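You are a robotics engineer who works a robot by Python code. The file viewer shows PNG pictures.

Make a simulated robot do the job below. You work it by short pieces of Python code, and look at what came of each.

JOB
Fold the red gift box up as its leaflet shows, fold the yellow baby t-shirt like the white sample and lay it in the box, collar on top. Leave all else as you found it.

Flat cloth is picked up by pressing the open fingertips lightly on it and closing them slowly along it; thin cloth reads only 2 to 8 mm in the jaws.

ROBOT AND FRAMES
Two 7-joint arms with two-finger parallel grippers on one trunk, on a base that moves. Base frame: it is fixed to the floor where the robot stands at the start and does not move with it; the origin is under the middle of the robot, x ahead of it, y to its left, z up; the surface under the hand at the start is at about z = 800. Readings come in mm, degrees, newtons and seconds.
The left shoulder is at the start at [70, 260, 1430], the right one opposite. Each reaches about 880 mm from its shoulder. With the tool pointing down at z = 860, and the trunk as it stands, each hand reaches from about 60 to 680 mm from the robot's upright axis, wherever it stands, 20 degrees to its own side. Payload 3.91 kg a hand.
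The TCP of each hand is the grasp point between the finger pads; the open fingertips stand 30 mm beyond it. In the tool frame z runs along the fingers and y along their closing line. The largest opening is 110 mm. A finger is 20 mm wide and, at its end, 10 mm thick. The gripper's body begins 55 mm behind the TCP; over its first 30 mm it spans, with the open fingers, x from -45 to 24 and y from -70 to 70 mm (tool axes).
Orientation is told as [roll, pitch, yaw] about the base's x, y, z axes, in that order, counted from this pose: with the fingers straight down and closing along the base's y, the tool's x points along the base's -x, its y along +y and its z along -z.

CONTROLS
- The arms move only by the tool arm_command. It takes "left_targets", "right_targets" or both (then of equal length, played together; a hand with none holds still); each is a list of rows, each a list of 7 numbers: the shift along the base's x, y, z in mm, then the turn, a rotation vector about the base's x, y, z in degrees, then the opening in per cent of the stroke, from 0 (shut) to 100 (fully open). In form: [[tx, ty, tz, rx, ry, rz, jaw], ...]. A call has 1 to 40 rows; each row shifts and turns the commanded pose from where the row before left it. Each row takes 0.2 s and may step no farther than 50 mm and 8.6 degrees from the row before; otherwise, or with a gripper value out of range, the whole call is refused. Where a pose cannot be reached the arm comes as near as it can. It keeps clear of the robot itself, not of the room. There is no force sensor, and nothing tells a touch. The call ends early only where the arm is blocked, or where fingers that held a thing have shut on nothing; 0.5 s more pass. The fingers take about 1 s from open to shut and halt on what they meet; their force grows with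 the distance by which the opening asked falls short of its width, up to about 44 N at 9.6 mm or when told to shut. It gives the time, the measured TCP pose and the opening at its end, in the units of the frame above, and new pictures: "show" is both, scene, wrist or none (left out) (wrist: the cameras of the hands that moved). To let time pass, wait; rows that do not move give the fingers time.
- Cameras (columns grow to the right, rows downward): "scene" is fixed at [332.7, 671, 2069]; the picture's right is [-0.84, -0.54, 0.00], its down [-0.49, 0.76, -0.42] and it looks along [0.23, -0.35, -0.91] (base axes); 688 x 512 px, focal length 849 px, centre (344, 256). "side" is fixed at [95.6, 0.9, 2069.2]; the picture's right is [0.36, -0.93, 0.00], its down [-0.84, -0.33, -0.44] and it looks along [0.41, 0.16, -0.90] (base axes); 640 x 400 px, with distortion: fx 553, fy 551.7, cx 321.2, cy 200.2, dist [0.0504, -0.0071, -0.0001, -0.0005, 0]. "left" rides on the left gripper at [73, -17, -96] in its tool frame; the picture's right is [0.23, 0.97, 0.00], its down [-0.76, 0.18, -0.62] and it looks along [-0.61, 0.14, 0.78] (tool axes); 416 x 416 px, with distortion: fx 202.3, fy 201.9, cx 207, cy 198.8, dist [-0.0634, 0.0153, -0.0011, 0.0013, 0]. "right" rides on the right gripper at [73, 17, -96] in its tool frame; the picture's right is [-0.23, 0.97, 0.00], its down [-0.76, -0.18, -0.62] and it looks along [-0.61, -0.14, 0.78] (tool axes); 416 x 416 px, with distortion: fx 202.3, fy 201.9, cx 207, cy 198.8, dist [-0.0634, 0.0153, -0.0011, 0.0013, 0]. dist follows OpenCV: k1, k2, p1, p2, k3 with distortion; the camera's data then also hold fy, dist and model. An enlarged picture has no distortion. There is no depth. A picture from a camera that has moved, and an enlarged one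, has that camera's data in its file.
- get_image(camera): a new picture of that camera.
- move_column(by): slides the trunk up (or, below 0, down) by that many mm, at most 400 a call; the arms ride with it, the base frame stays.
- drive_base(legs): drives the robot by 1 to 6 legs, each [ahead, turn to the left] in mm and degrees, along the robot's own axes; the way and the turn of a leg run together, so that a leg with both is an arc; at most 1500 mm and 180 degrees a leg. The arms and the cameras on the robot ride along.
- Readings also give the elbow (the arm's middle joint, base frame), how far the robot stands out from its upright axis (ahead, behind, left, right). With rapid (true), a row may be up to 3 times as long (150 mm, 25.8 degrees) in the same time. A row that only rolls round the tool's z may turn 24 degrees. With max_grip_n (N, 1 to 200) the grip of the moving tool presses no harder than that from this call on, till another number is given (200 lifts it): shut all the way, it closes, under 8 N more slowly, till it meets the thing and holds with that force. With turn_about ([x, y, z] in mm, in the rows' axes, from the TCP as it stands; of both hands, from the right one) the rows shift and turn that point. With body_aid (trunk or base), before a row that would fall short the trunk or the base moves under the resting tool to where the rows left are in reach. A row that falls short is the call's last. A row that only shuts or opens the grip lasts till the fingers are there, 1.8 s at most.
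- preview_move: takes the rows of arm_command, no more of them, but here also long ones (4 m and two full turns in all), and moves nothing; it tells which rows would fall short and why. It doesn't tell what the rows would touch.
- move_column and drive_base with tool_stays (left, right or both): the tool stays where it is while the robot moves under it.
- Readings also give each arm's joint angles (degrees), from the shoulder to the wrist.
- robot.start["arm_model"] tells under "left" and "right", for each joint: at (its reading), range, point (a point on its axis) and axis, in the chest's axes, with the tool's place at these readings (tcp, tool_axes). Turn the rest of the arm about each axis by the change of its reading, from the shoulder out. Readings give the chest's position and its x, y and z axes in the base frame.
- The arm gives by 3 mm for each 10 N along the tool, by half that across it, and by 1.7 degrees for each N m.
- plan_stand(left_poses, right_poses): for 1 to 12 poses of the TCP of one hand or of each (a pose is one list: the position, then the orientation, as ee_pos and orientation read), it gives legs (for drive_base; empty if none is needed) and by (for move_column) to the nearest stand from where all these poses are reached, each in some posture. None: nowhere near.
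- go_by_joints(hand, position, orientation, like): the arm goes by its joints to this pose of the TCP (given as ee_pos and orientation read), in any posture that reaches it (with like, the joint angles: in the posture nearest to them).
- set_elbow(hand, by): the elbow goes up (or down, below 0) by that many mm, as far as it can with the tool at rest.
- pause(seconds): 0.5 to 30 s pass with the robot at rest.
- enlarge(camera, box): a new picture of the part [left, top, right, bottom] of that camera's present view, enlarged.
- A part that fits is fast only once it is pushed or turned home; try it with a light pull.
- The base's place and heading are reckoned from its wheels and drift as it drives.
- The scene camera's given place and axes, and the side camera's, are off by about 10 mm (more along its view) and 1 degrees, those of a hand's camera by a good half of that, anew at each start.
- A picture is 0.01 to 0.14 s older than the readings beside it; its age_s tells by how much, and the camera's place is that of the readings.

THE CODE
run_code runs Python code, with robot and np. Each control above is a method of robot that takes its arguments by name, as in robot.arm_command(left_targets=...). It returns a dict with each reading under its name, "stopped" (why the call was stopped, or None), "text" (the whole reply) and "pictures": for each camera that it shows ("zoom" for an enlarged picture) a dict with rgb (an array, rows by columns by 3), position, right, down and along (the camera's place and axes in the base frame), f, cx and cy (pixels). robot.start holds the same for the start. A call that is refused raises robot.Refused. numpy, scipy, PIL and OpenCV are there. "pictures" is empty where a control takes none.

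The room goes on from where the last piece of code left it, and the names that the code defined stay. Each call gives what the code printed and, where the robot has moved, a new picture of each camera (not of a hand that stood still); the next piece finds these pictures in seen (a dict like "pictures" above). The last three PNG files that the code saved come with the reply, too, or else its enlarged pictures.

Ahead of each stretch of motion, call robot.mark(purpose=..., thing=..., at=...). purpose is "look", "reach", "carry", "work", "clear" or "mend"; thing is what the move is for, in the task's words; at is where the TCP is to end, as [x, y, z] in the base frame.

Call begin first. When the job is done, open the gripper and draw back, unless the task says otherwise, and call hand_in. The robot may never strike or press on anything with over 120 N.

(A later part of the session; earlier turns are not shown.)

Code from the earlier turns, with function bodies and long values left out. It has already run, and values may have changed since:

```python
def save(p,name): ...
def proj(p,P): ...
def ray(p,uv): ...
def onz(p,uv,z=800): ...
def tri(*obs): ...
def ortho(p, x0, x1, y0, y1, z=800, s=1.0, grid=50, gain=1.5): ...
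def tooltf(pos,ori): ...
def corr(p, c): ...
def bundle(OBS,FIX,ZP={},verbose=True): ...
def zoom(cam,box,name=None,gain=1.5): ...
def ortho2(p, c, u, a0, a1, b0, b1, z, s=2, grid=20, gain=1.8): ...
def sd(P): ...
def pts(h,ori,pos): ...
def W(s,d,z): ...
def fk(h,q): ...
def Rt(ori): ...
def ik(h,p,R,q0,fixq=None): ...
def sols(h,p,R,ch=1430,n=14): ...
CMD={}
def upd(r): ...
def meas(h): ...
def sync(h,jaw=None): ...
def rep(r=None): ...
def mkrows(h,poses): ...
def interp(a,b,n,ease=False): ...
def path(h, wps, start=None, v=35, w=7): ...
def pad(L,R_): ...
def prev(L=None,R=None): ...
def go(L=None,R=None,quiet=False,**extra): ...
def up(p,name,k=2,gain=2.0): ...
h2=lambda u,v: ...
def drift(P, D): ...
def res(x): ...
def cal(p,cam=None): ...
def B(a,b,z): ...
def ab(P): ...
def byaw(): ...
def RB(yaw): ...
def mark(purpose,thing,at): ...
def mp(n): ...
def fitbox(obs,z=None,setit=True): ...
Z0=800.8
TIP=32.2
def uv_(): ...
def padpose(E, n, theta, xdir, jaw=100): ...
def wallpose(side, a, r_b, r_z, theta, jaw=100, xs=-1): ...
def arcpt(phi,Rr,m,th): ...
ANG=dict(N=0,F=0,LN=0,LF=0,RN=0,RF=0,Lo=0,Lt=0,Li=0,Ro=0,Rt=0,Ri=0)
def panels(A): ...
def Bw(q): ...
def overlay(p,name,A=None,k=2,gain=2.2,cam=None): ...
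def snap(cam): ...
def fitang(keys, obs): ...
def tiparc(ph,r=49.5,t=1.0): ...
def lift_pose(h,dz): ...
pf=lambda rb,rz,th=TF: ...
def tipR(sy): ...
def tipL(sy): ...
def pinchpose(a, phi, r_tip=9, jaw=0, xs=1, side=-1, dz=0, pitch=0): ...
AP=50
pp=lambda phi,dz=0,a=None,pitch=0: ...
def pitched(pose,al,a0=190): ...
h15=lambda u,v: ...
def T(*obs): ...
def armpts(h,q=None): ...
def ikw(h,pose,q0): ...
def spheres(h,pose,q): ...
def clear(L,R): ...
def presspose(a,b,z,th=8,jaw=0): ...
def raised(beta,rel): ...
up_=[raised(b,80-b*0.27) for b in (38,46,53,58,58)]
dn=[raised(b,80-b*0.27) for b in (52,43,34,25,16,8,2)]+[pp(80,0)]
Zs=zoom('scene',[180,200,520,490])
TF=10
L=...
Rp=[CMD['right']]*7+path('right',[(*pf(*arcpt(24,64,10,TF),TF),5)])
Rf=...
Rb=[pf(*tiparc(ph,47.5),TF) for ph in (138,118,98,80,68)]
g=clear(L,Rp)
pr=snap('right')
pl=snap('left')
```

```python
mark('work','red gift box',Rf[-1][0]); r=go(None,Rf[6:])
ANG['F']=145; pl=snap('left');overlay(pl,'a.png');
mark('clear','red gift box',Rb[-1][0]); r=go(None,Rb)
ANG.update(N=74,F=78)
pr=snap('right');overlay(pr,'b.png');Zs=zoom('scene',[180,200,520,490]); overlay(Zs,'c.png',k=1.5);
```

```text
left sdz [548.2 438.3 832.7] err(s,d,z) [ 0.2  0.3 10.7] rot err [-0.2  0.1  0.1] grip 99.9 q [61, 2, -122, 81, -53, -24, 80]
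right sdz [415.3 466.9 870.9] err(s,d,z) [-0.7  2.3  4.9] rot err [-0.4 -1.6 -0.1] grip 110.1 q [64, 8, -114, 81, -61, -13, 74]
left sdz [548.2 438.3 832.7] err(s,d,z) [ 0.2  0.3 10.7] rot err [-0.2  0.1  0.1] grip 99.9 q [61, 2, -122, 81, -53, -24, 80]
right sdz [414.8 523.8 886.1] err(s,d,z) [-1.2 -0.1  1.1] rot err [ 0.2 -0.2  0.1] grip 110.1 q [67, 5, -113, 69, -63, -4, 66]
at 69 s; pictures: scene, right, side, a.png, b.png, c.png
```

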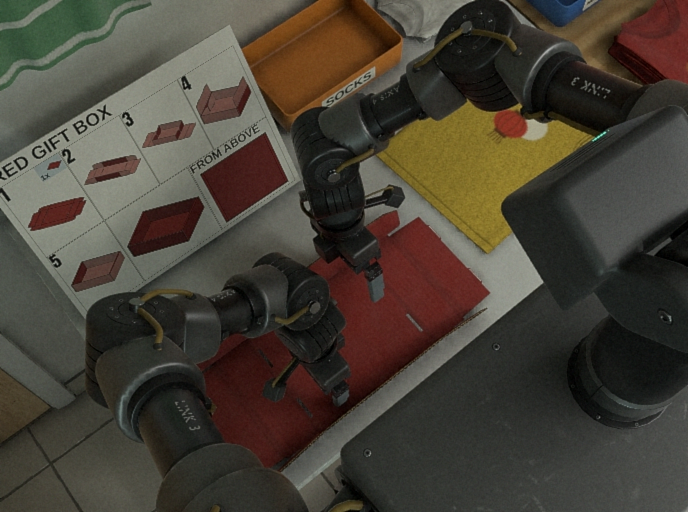

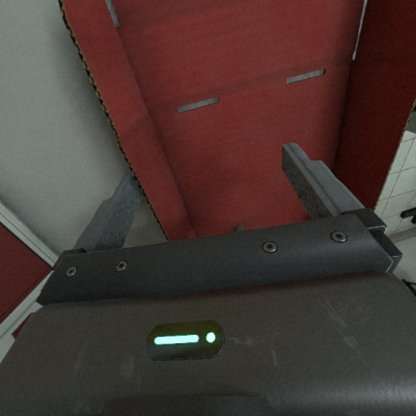

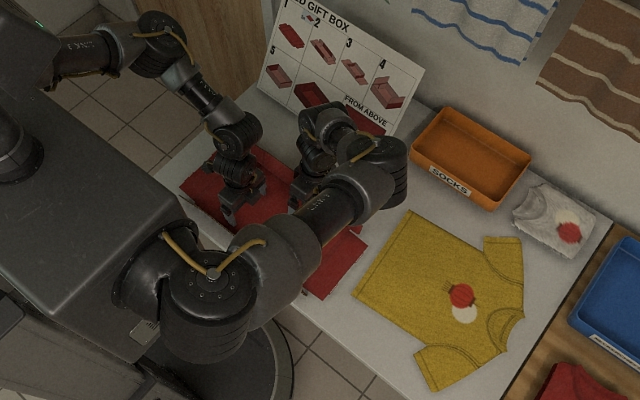

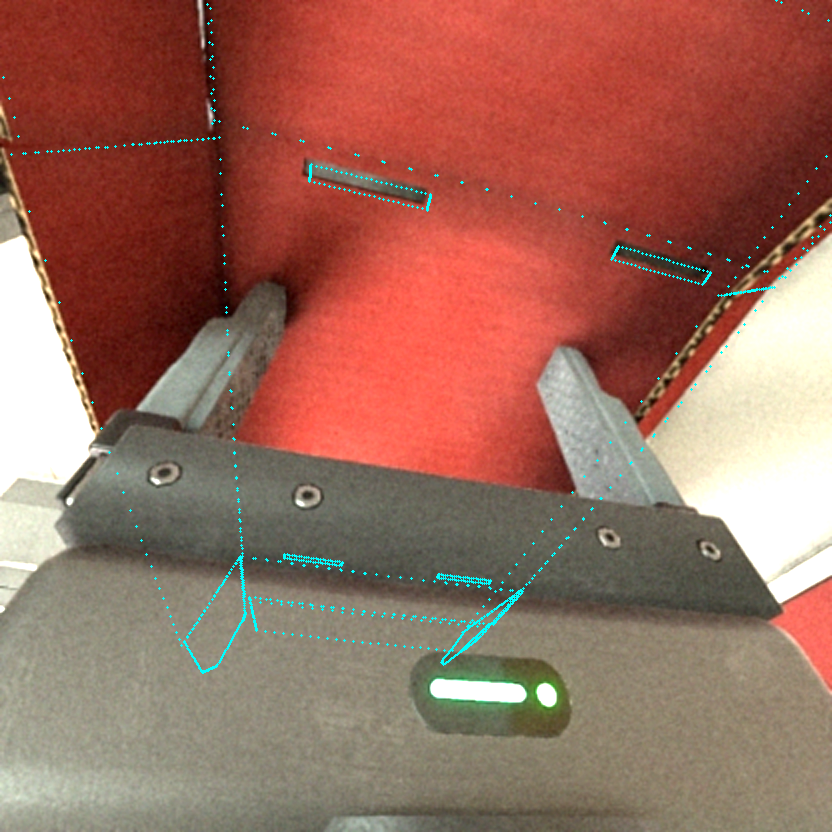

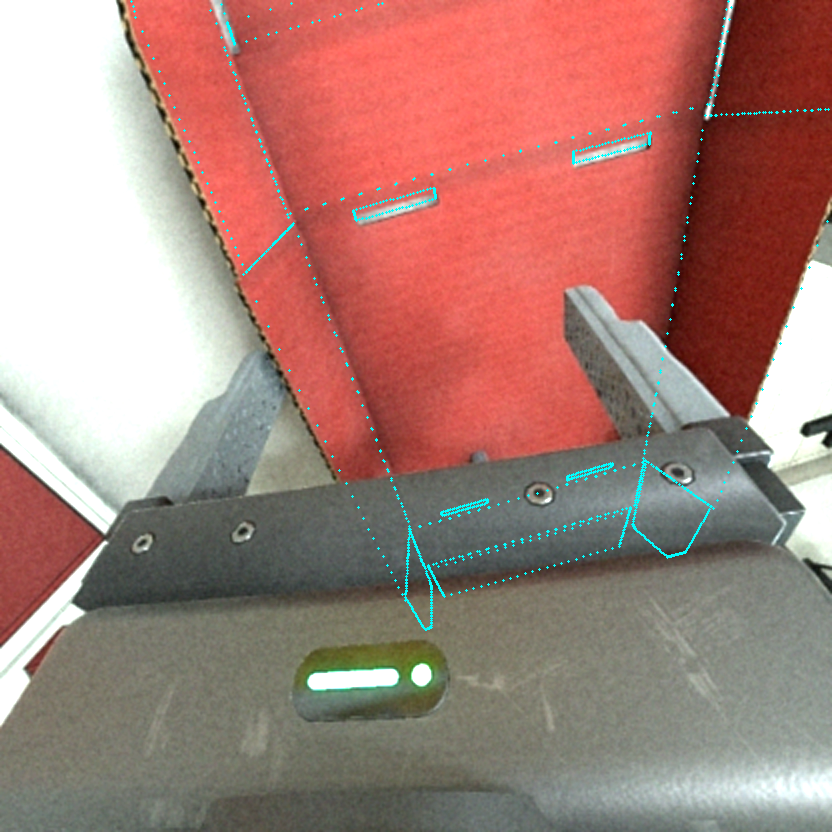

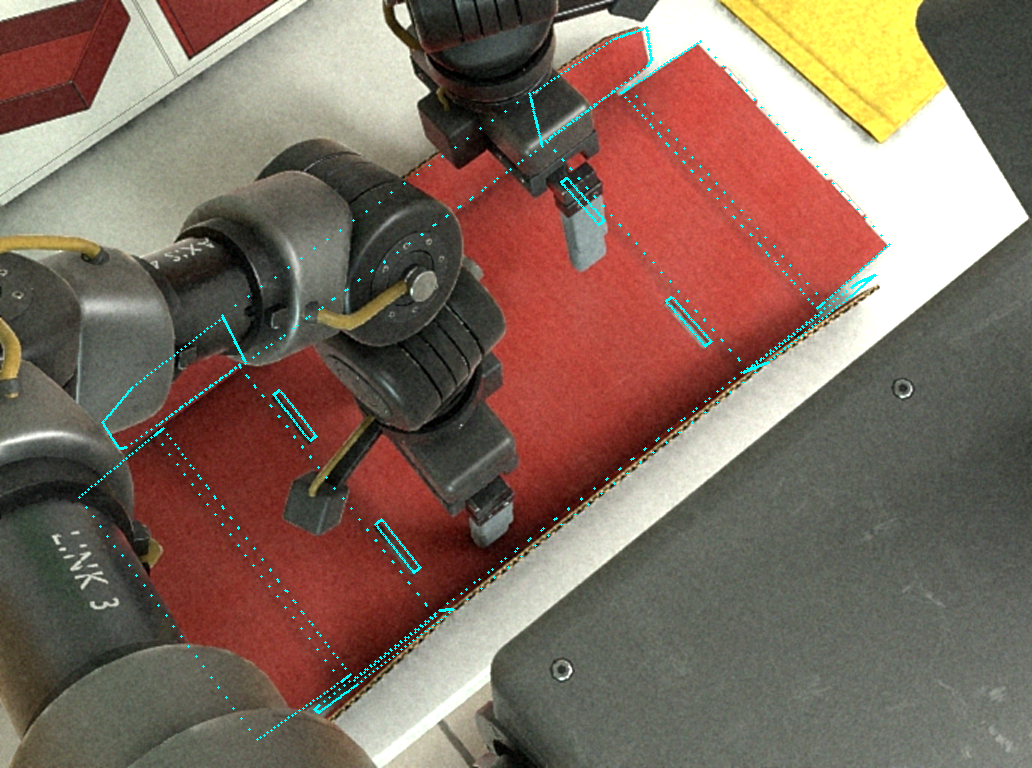

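```python
ANG.update(N=73,F=73)
def post(a,b,z,yaw=90,jaw=0): return [B(a,b,Z0+z+TIP),RB(yaw),jaw]
def earpt(sa,sb,psi,rho=62,z=10,yaw=90): 
    p=np.radians(psi); return post(sa*(112.4+rho*np.cos(p)),sb*(98-rho*np.sin(p)),z,yaw)
Ra=path('right',[(*pf(24,72,8),2),(*post(-150,128,72,90,10),3),(*post(-166,138,50,90,0),1),(*post(-168,138,10),2)])
Re=[earpt(-1,1,ps) for ps in (-22,-8,8,26,46,66,86,106,124,136,143,143)]
Rr=[earpt(-1,1,ps,z=z) for ps,z in ((128,11),(104,14),(80,20),(58,34))]
if clear(None,Ra+Re+Rr)>15 and prev(None,Ra+Re+Rr):
    mark('reach','red gift box',Ra[-1][0]); r=go(None,Ra,max_grip_n=35)
    mark('work','red gift box',Re[-1][0]); r=go(None,Re)
ANG['RF']=150
pr=snap('right');overlay(pr,'b.png');Zs=zoom('scene',[180,200,520,490]); overlay(Zs,'c.png',k=1.5);
```

```text
gap [47, 44, 76, 106, 135, 154, 152, 151, 147, 147, 143, 135, 119, 98, 77, 57, 45, 35, 31, 31, 42, 60, 84, 104] end q [  60    1 -122   79  -53  -24   78] [  64   19 -113   86  -56  -22   66]
preview: every row is in reach
left sdz [547.4 439.6 832.8] err(s,d,z) [-0.6  1.6 10.8] rot err [-0.2 -0.   0.9] grip 99.9 q [61, 2, -122, 81, -53, -24, 80]
right sdz [317.4 595.5 843.8] err(s,d,z) [-0.6 -2.5  0.8] rot err [0.4 0.2 0.2] grip 33.3 q [66, 12, -119, 60, -49, -4, 53]
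STOPPED stopped in row 4 (left hand): the arm was blocked; the commanded pose is now the measured one
t: 73.3
left_ee_pos: [586.5, 383.4, 833.0]
left_orientation: [0.0, 0.0, -108.9]
left_grip_width: 99.9
left_joint angles: [61.0, 1.4, -122.0, 81.7, -53.8, -24.2, 79.6]
left_elbow: [673.0, 559.0, 1232.0]
right_ee_pos: [651.6, 113.7, 855.1]
right_orientation: [-0.1, -0.4, 71.2]
right_grip_width: 12.3
right_joint angles: [66.8, 16.2, -117.0, 67.9, -50.7, -8.9, 55.0]
right_elbow: [508.0, 1.0, 1270.0]
right joints allow a turn about the tool's z of: [300.0, -240.0]
trunk travel left (down, up): [-941.0, -1.0]
robot x, y, heading: [227.6, 446.8, -17.8]
stands out: [580.0, 280.0, 330.0, 420.0]
chest position: [224.5, 448.1, 1429.4]
chest axes: [[0.9526, -0.3043, 0.0003], [0.3043, 0.9526, -0.0005], [-0.0001, 0.0006, 1.0]]
stopped in row 4 (left hand): the arm was blocked; the commanded pose is now the measured one
left sdz [547.8 436.9 833. ] err(s,d,z) [-0.2 -1.1 11. ] rot err [ 0.   0.  -0.6] grip 99.9 q [61, 1, -122, 82, -54, -24, 80]
right sdz [312.1 583.2 855.1] err(s,d,z) [-111.    62.5   12.1] rot err [ 0.3 -0.2 -0.5] grip 12.3 q [67, 16, -117, 68, -51, -9, 55]
Traceback (most recent call last):
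  File "code59", line 11, in <module>
    mark('work','red gift box',Re[-1][0]); r=go(None,Re)
                                             ~~^^^^^^^^^
  File "code17", line 60, in go
    rep(r); raise RuntimeError('stopped')
            ^^^^^^^^^^^^^^^^^^^^^^^^^^^^^
RuntimeError: stopped
at 73 s; pictures: scene, right, side
```

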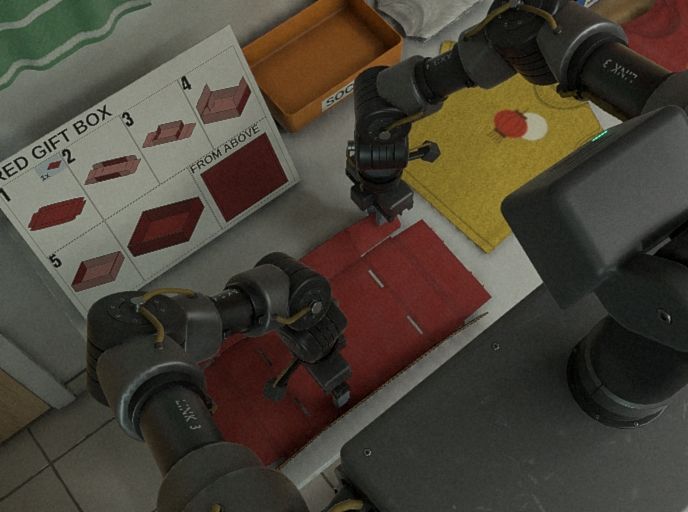

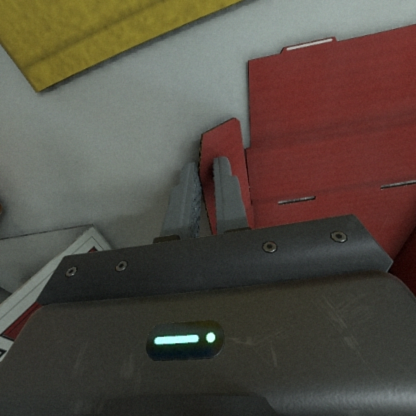

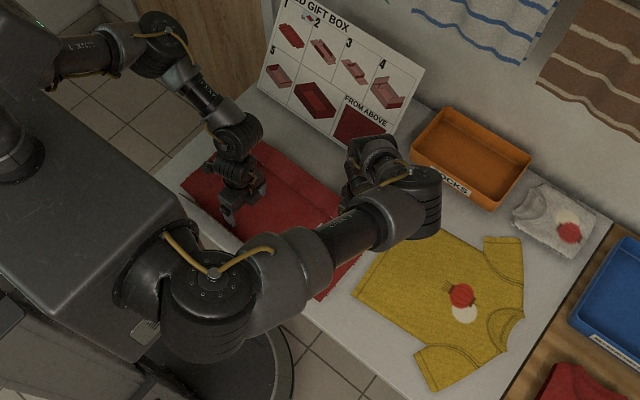

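```python
sync('left');sync('right')
print(CMD['left'][2],CMD['right'][2],tipR(1),tipR(-1))
ANG['RF']=0
pr=snap('right');overlay(pr,'b.png');pl=snap('left');overlay(pl,'a.png');Zs=zoom('scene',[280,170,460,300]); overlay(Zs,'c.png',k=1.5);
```

```text
91.0 0 [-173.6  117.1   22.1] [-173.8  129.4   22.1]
at 73 s; pictures: b.png, a.png, c.png
```

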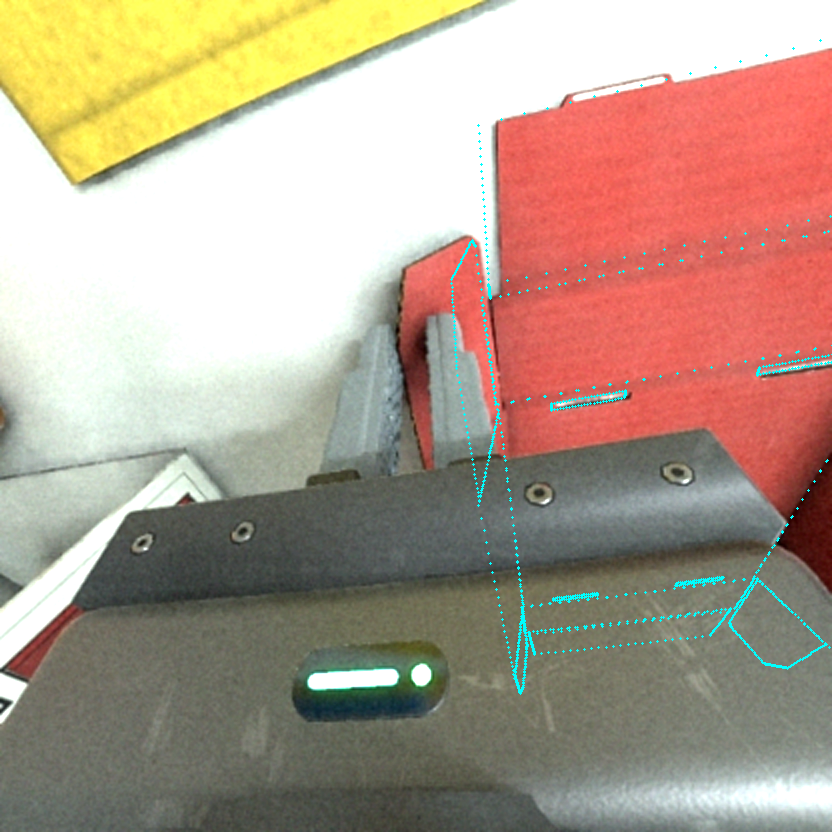

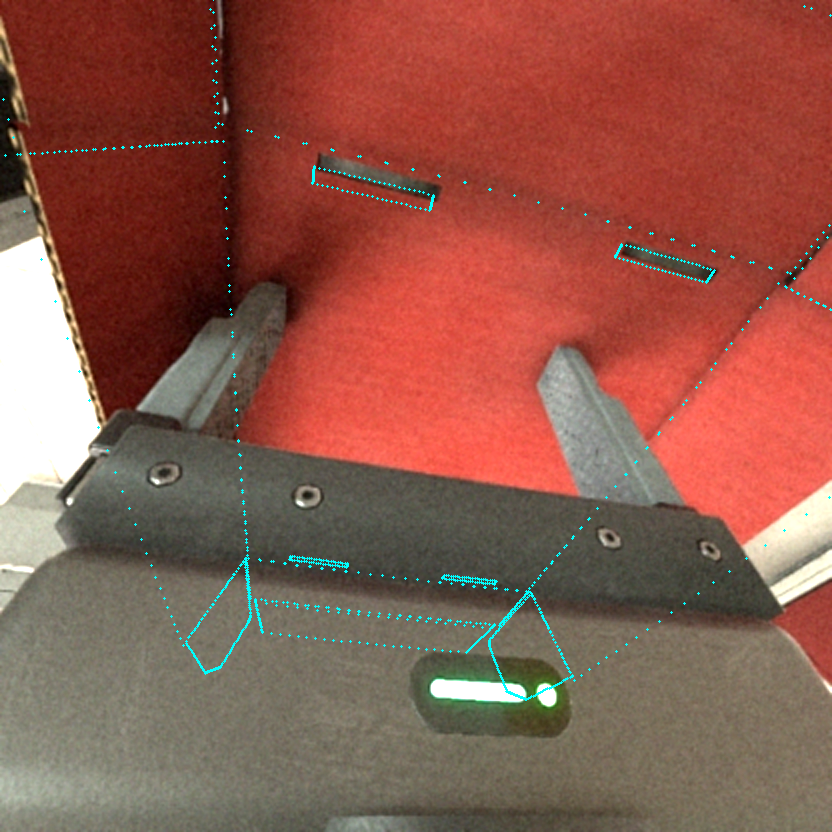

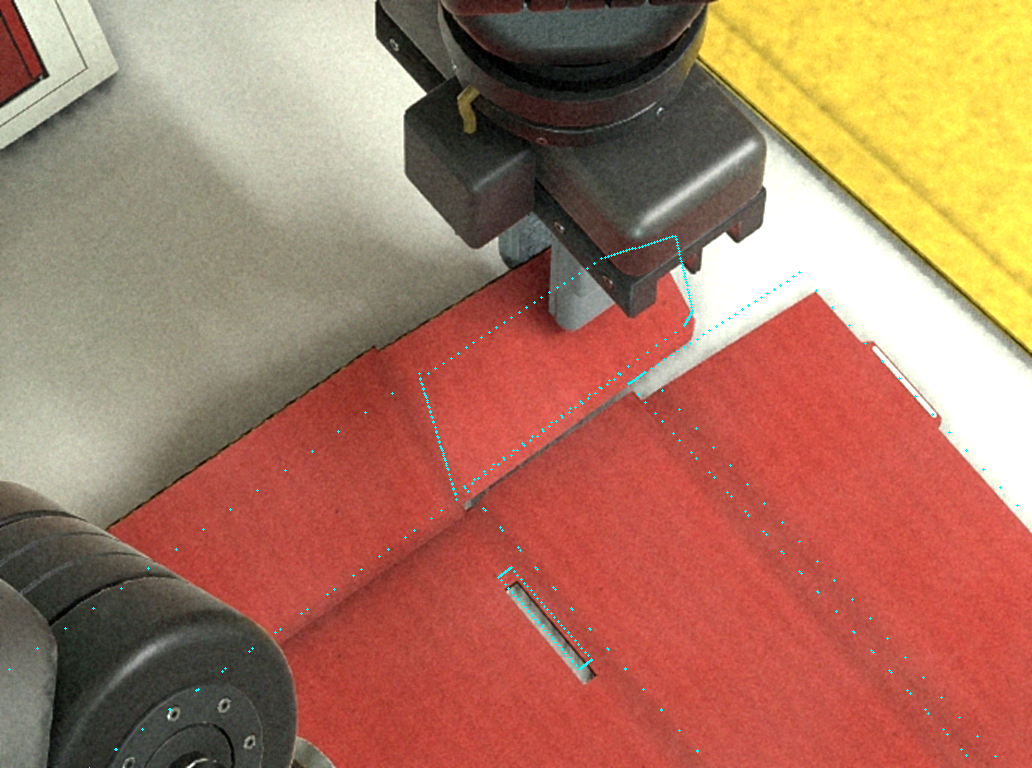

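```python
fitbox([(pr,'RFslot',h2(590,401)),(pr,'RFflap',h2(497,121)),(pr,'RFout',h2(493,298)),(pl,'LNslot',h2(378,176)),(pl,'LFslot',h2(666,258)),(Zs,'RFslot',h15(552,632)),(Zs,'RFflap',h15(818,294))],z=Z0)
L=path('left',[(CMD['left'][0]+[0,0,-8.5],None,None,2)])
Rp=path('right',[(*post(-174,110,28,90,22),2),(*post(-172,114,74,90,22),2),(*post(-168,134,74,90,0),2),(None,None,0,1)])
mark('mend','red gift box',Rp[-1][0]); r=go(L,Rp,max_grip_n=200)
pr=snap('right');overlay(pr,'b.png');Zs=zoom('scene',[180,170,520,460]); overlay(Zs,'c.png',k=1.5);
```

```text
box s,d,rot,z [488.4  458.04  -1.33 802.5 ] res [ 3.3 -0.2  2.2 -0.3  1.2 -0.3 -0.5  0.2  1.4  1.1 -0.4 -0.2 -2.1 -2. ]
left sdz [547.9 437.  832.8] err(s,d,z) [0.1 0.1 8.3] rot err [0.  0.  0.1] grip 99.9 q [61, 1, -122, 81, -54, -24, 79]
right sdz [318.6 587.  904.5] err(s,d,z) [ 1.3 -1.1 -2.5] rot err [-0.8 -0.7  0.3] grip 0.0 q [72, 18, -115, 76, -56, -11, 61]
at 76 s; pictures: scene, right, side, b.png, c.png
```

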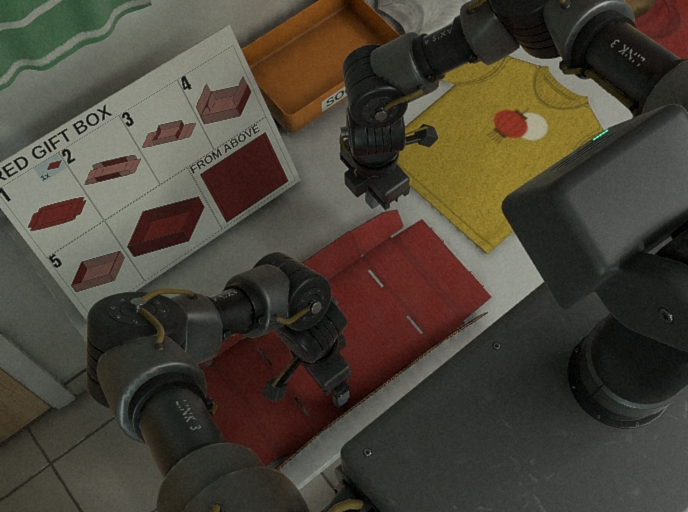

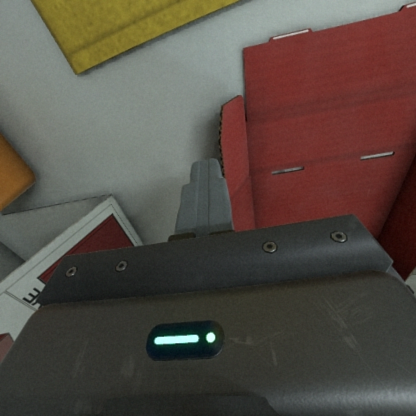

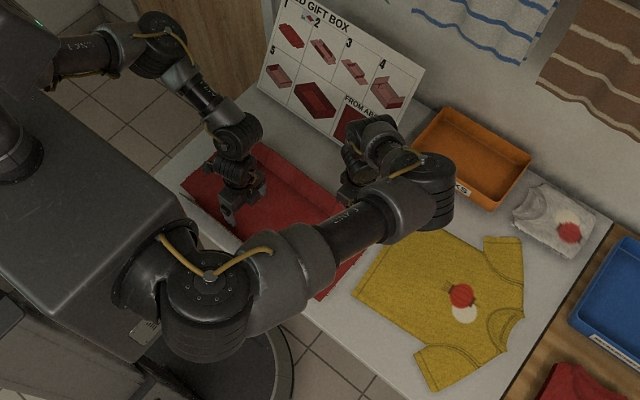

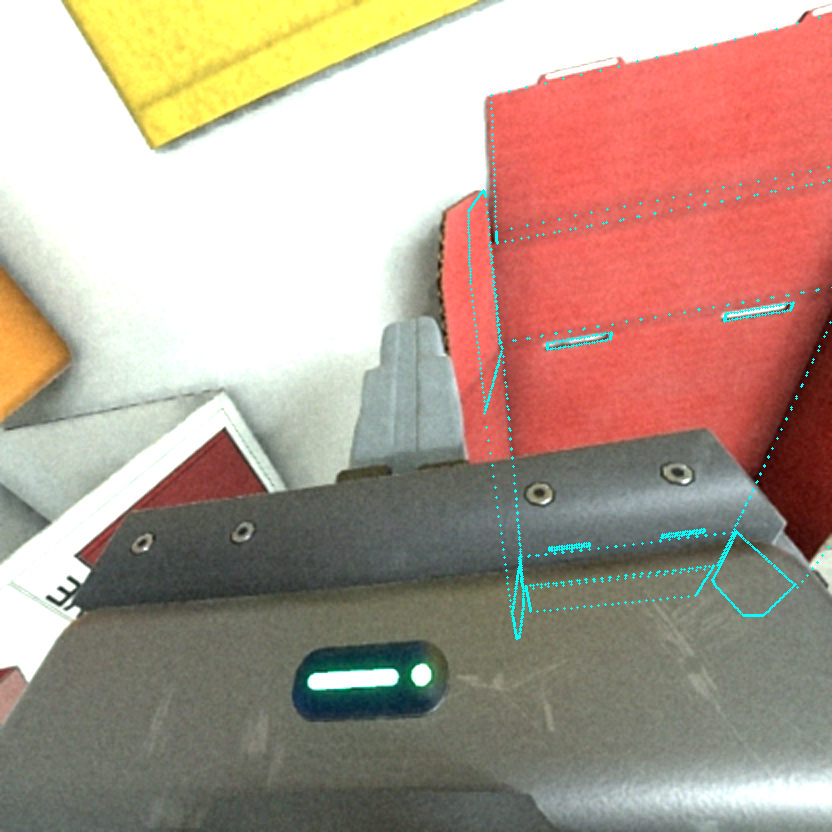

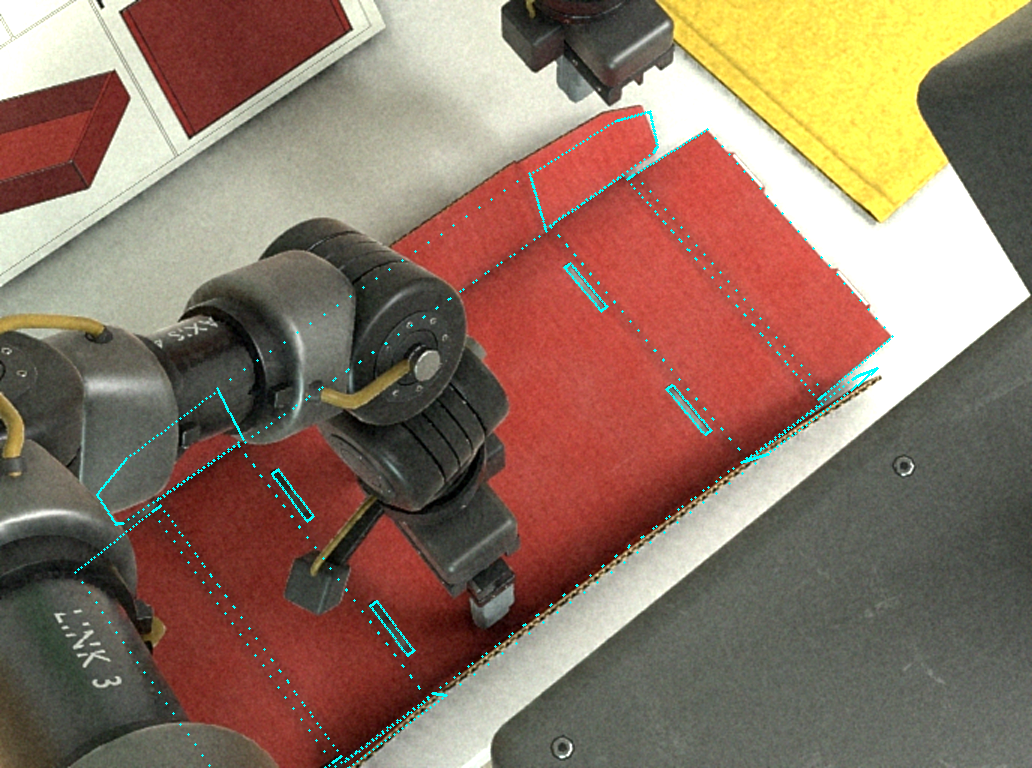

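```python
sync('right',0)
fitang(['F'],[(Zs,'F',2,h15(515,162))])
def postwall(a,ph,r=44,side=1):
    p=np.radians(ph); cb=r*np.cos(p)+4.9*np.sin(p)+6; cz=-0.7+r*np.sin(p)-4.9*np.cos(p)-4
    return post(a,side*(93.8+cb),cz)
Ra=path('right',[(*post(-110,146,55),2),(*post(-85,143,35),2)])
Rw=[post(-85,132,36),post(-85,119,38)]+[postwall(-85,ph) for ph in (88,104,120,134,146,154,154)]
Rr=[postwall(-85,ph) for ph in (140,120,100,82)]+[post(-92,130,36),post(-125,137,24),post(-160,138,13),post(-168,138,10)]
print([(ab(p[0])-[0,0,Z0+TIP]).round(0).tolist() for p in Rw])
if clear(None,Ra+Rw+Rr)>15 and prev(None,Ra+Rw+Rr):
    mark('mend','red gift box',Rw[-1][0]); r=go(None,Ra+Rw)
    mark('reach','red gift box',Rr[-1][0]); r=go(None,Rr)
ANG['F']=77
pr=snap('right');overlay(pr,'b.png');Zs=zoom('scene',[180,170,520,460]); overlay(Zs,'c.png',k=1.5);
```

```text
{'F': np.float64(58.5)} [ 0.5 -0.6]
[[-85.0, 132.0, 36.0], [-85.0, 119.0, 38.0], [-85.0, 106.0, 39.0], [-85.0, 94.0, 39.0], [-85.0, 82.0, 36.0], [-85.0, 73.0, 30.0], [-85.0, 66.0, 24.0], [-85.0, 62.0, 19.0], [-85.0, 62.0, 19.0]]
gap [127, 109, 96, 83, 77, 71, 67, 61, 56, 53, 52, 51, 51, 52, 56, 62, 68, 82, 111, 141, 148] end q [  60    1 -122   79  -53  -24   77] [  64   13 -115   61  -51   -8   52]
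preview: every row is in reach
left sdz [548.  436.6 832.7] err(s,d,z) [ 0.2 -0.3  8.2] rot err [ 0.1 -0.   0. ] grip 100.2 q [61, 1, -122, 81, -54, -24, 79]
right sdz [401.8 523.8 856.7] err(s,d,z) [-0.2  5.4  4.7] rot err [ 0.  -0.8 -0.2] grip 0.0 q [64, 9, -115, 75, -55, -18, 69]
left sdz [547.9 436.7 832.8] err(s,d,z) [ 0.1 -0.3  8.3] rot err [ 0.1 -0.   0. ] grip 100.2 q [61, 1, -122, 81, -54, -24, 79]
right sdz [318.  592.4 843.1] err(s,d,z) [0.7 0.3 0.1] rot err [ 0.3 -0.1 -0. ] grip 0.0 q [65, 13, -117, 61, -50, -6, 53]
at 81 s; pictures: scene, right, side, b.png, c.png
```

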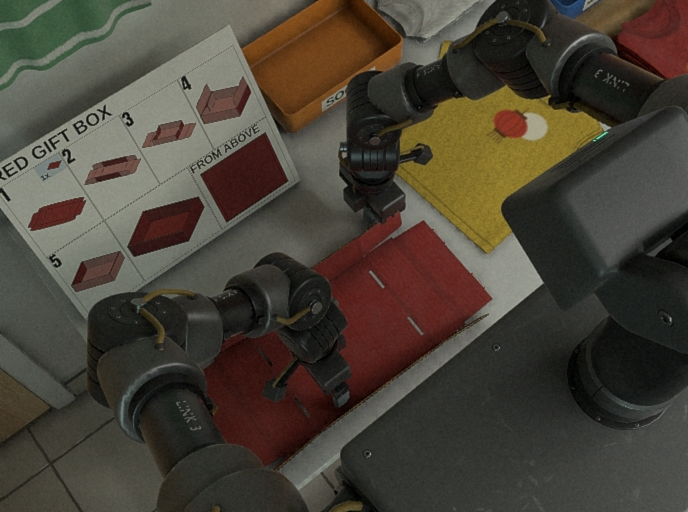

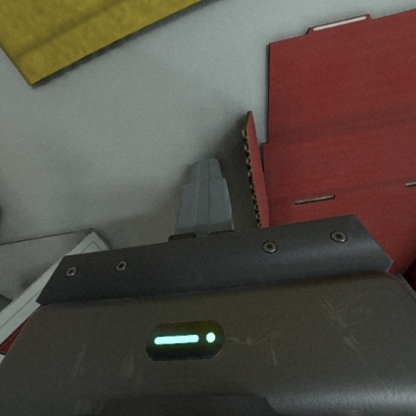

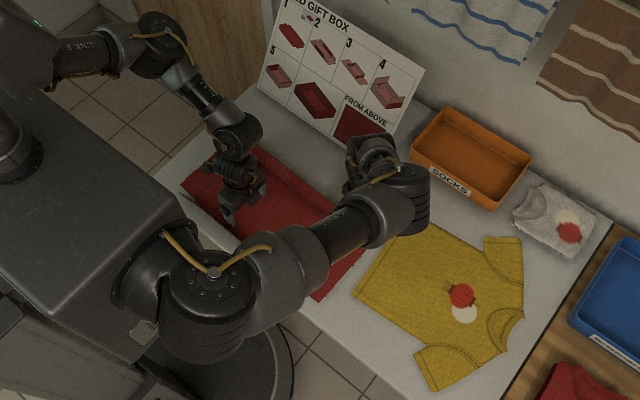

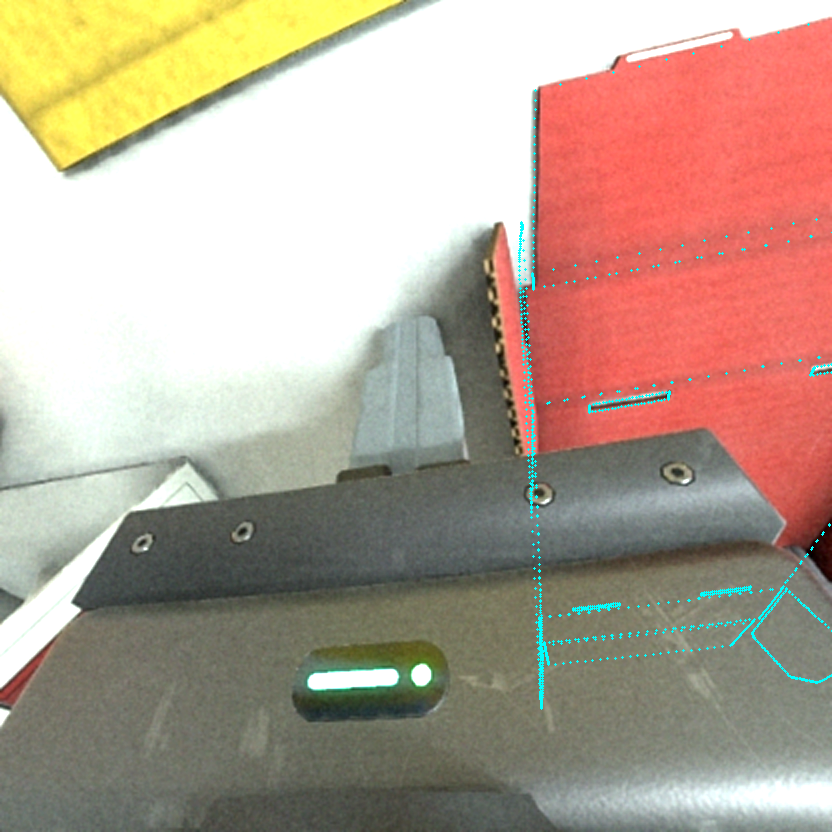

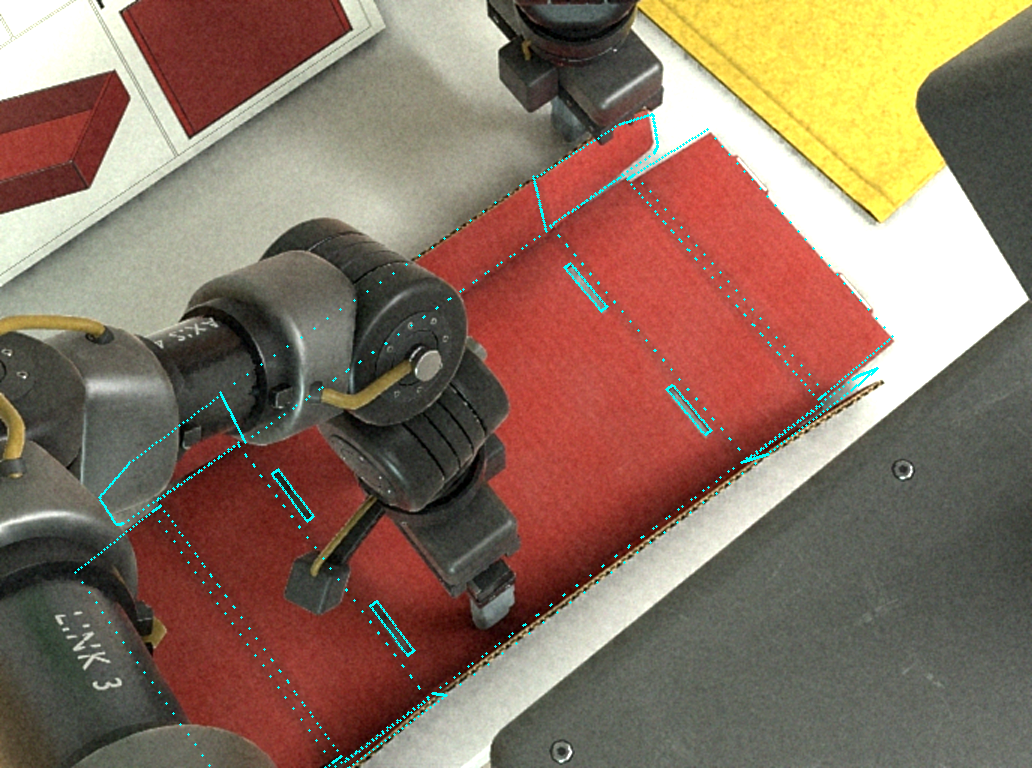

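```python
Re=[earpt(-1,1,ps) for ps in (-22,-8,8,26,46,66,86,106,124,136,143,143)]
mark('work','red gift box',Re[5][0]); r=go(None,Re[:6])
ANG['RF']=80
pr=snap('right');overlay(pr,'b.png');Zs=zoom('scene',[180,170,520,460]); overlay(Zs,'c.png',k=1.5);
```

```text
left sdz [547.9 436.7 832.8] err(s,d,z) [ 0.1 -0.3  8.3] rot err [ 0.1 -0.   0. ] grip 100.2 q [61, 1, -122, 81, -54, -24, 79]
right sdz [349.7 497.1 843.3] err(s,d,z) [-0.2  0.9  0.3] rot err [ 0.3 -0.  -0.1] grip 0.0 q [63, 16, -116, 82, -52, -21, 67]
at 83 s; pictures: scene, right, side, b.png, c.png
```

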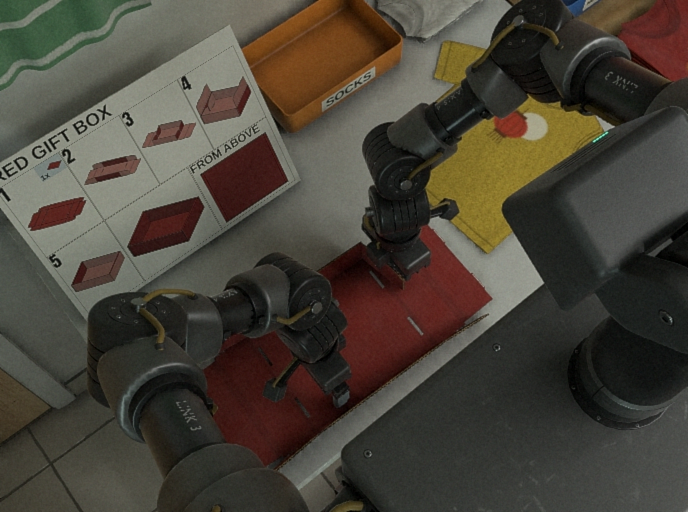

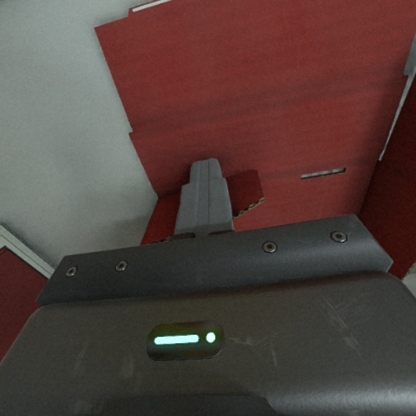

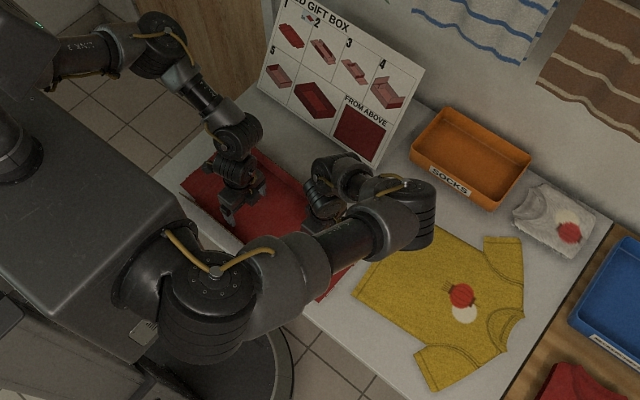

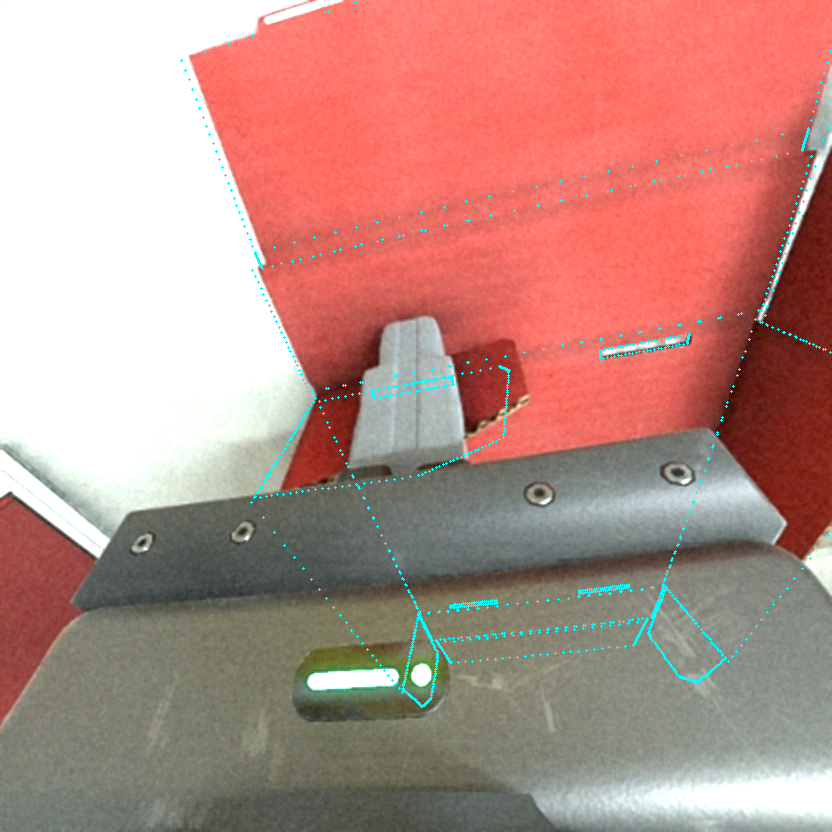

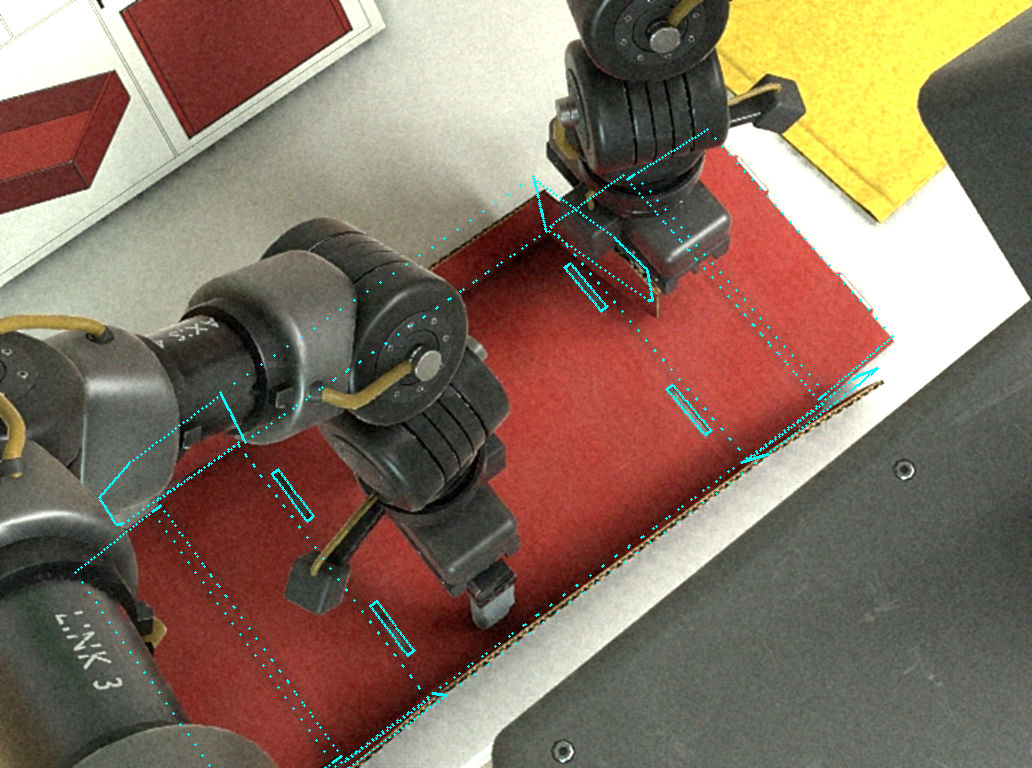

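```python
mark('work','red gift box',Re[-1][0]); r=go(None,Re[6:])
ANG['RF']=155; Zs=zoom('scene',[180,170,520,460]); overlay(Zs,'a.png',k=1.5);
Rr=[earpt(-1,1,ps,z=z) for ps,z in ((128,10),(104,10),(80,12),(58,22))]
Rn=path('right',[(*post(-163,10,52),2),(*post(-170,-60,74),2),(*post(-168,-136,72),2),(*post(-168,-144,45),1),(*post(-168,-142,10),2)],start=Rr[-1])
Ne=[earpt(-1,-1,ps) for ps in (-24,-8,8,26,46,66,86,106,124,136,143,143)]
if clear(None,Rr+Rn+Ne)>15 and prev(None,Rr+Rn+Ne):
    mark('reach','red gift box',Rn[-1][0]); r=go(None,Rr+Rn)
ANG['RF']=83
pr=snap('right');overlay(pr,'b.png');Zs=zoom('scene',[180,170,520,460]); overlay(Zs,'c.png',k=1.5);
```

```text
left sdz [548.  436.7 832.8] err(s,d,z) [ 0.2 -0.2  8.3] rot err [ 0.1 -0.   0. ] grip 100.2 q [61, 1, -122, 81, -54, -24, 79]
right sdz [424.  517.8 843.1] err(s,d,z) [-0.1  0.6  0.1] rot err [ 0.2  0.  -0.1] grip 0.0 q [62, 5, -115, 70, -55, -17, 68]
gap [39, 56, 80, 104, 108, 115, 120, 127, 130, 133, 136, 138, 135, 133, 136, 130, 120, 105, 86, 65, 44, 28, 20, 17, 17] end q [  60    1 -122   79  -53  -24   78] [  56    8 -115   91  -61  -34   84]
preview: every row is in reach
left sdz [548.  436.7 832.8] err(s,d,z) [ 0.2 -0.2  8.3] rot err [ 0.1 -0.   0. ] grip 100.2 q [61, 1, -122, 81, -54, -24, 79]
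right sdz [324.2 312.9 842.7] err(s,d,z) [ 0.5  0.7 -0.3] rot err [ 0.3 -0.  -0.1] grip 0.0 q [53, 22, -122, 110, -54, -47, 83]
at 88 s; pictures: scene, right, side, a.png, b.png, c.png
```

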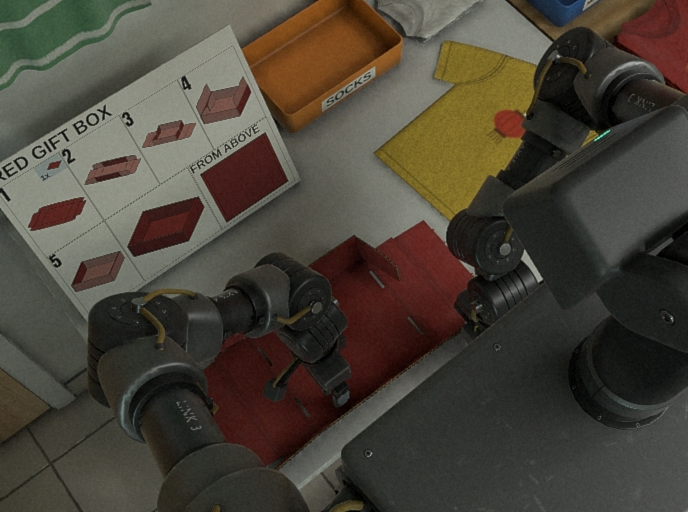

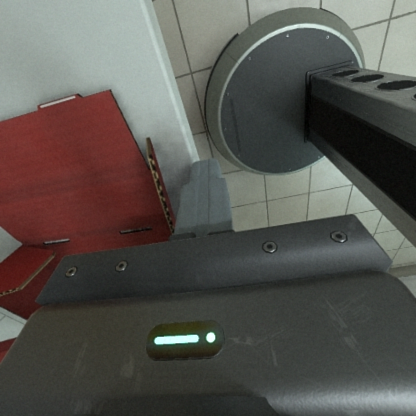

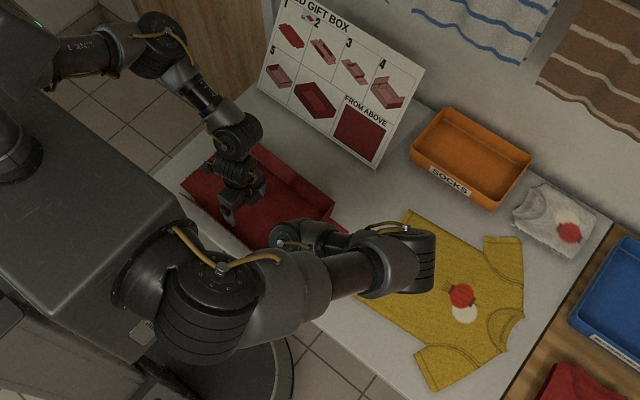

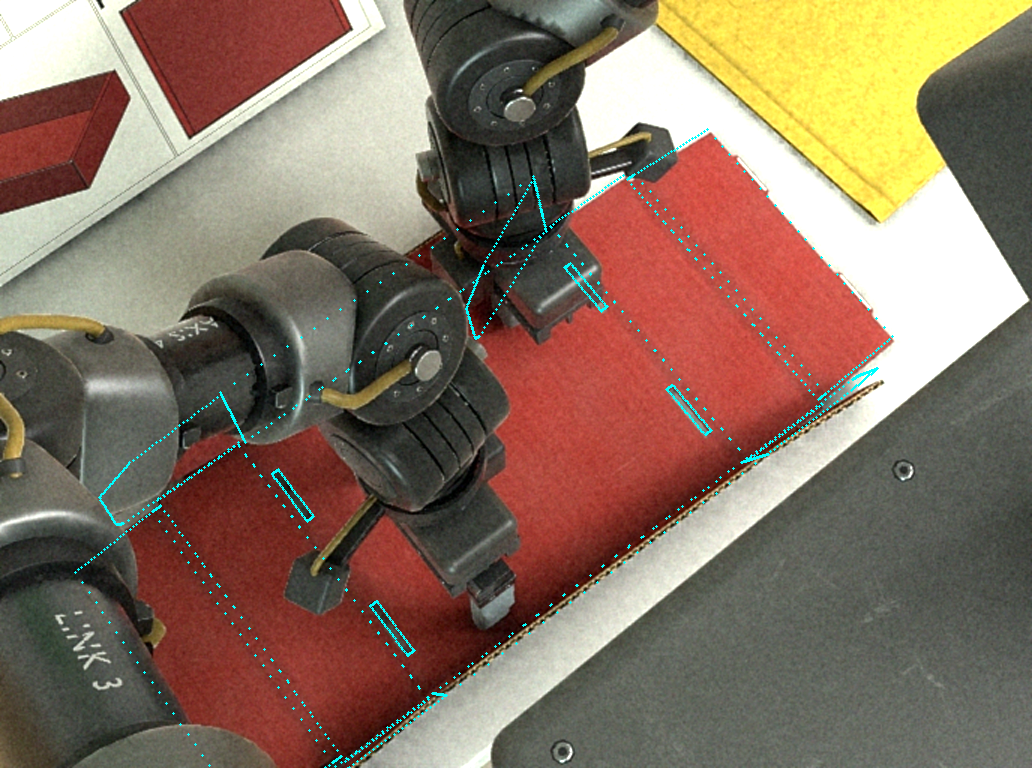

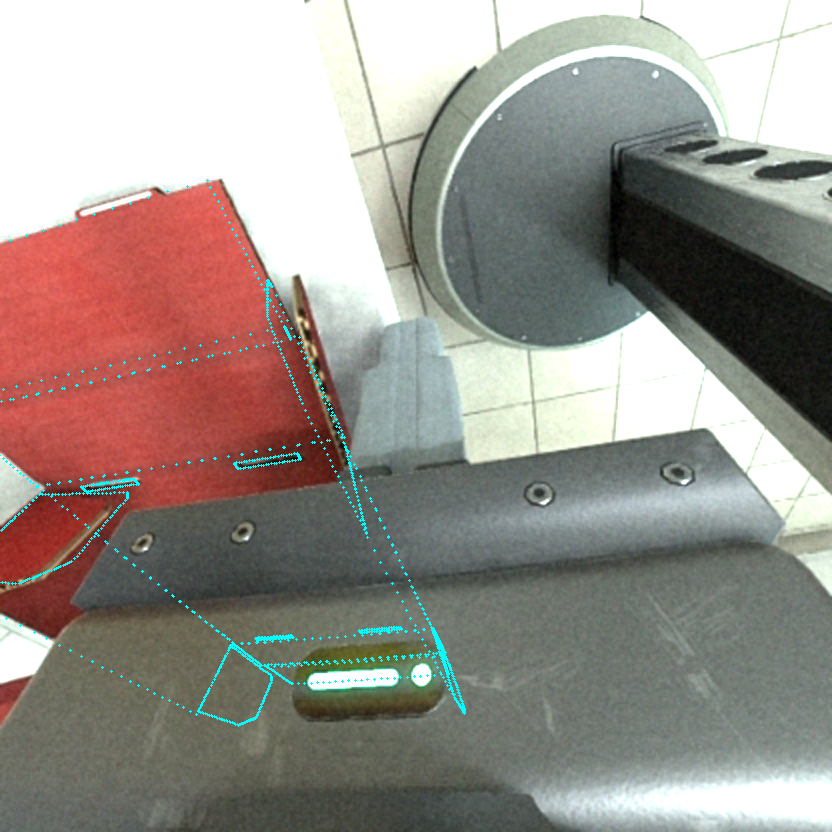

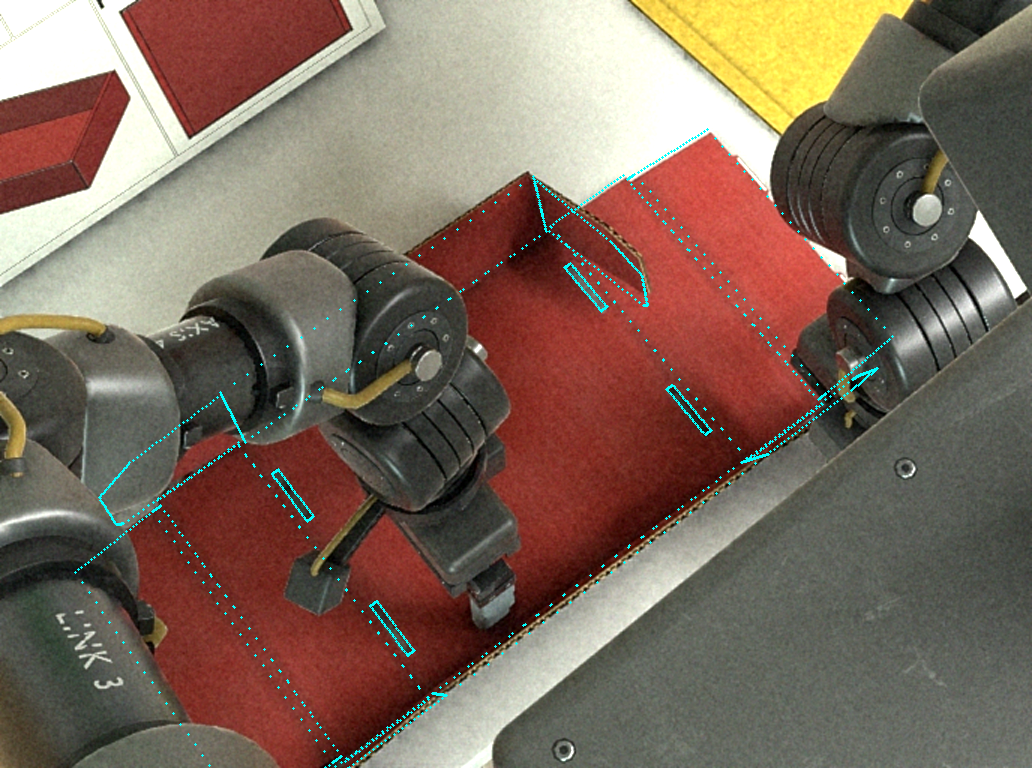

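```python
Ne=[earpt(-1,-1,ps) for ps in (-24,-8,8,26,46,66,86,106,122,134,140,140)]
Nr=[earpt(-1,-1,ps,z=z) for ps,z in ((126,10),(104,10),(80,12),(58,22))]+path('right',[(*post(-175,-30,50),2)],start=earpt(-1,-1,58,z=22))
mark('work','red gift box',Ne[-1][0]); r=go(None,Ne)
mark('clear','red gift box',Nr[-1][0]); r=go(None,Nr)
ANG.update(RN=80,RF=80,F=71,N=70)
pr=snap('right');overlay(pr,'b.png');pl=snap('left');overlay(pl,'a.png');Zs=zoom('scene',[180,170,520,460]); overlay(Zs,'c.png',k=1.5);
```

```text
left sdz [548.  436.7 832.8] err(s,d,z) [ 0.2 -0.2  8.3] rot err [ 0.1 -0.   0. ] grip 100.2 q [61, 1, -122, 81, -54, -24, 79]
right sdz [425.7 399.3 842.6] err(s,d,z) [ 0.8  0.9 -0.4] rot err [ 0.3 -0.  -0.1] grip 0.0 q [57, 8, -116, 91, -59, -33, 84]
left sdz [547.9 436.8 832.8] err(s,d,z) [ 0.1 -0.1  8.3] rot err [ 0.2 -0.1 -0. ] grip 100.2 q [61, 1, -122, 81, -54, -24, 79]
right sdz [314.1 424.3 882.7] err(s,d,z) [-0.   0.3 -0.3] rot err [ 0.4 -0.  -0.1] grip 0.0 q [64, 25, -118, 104, -56, -32, 78]
at 92 s; pictures: scene, right, side, b.png, a.png, c.png
```

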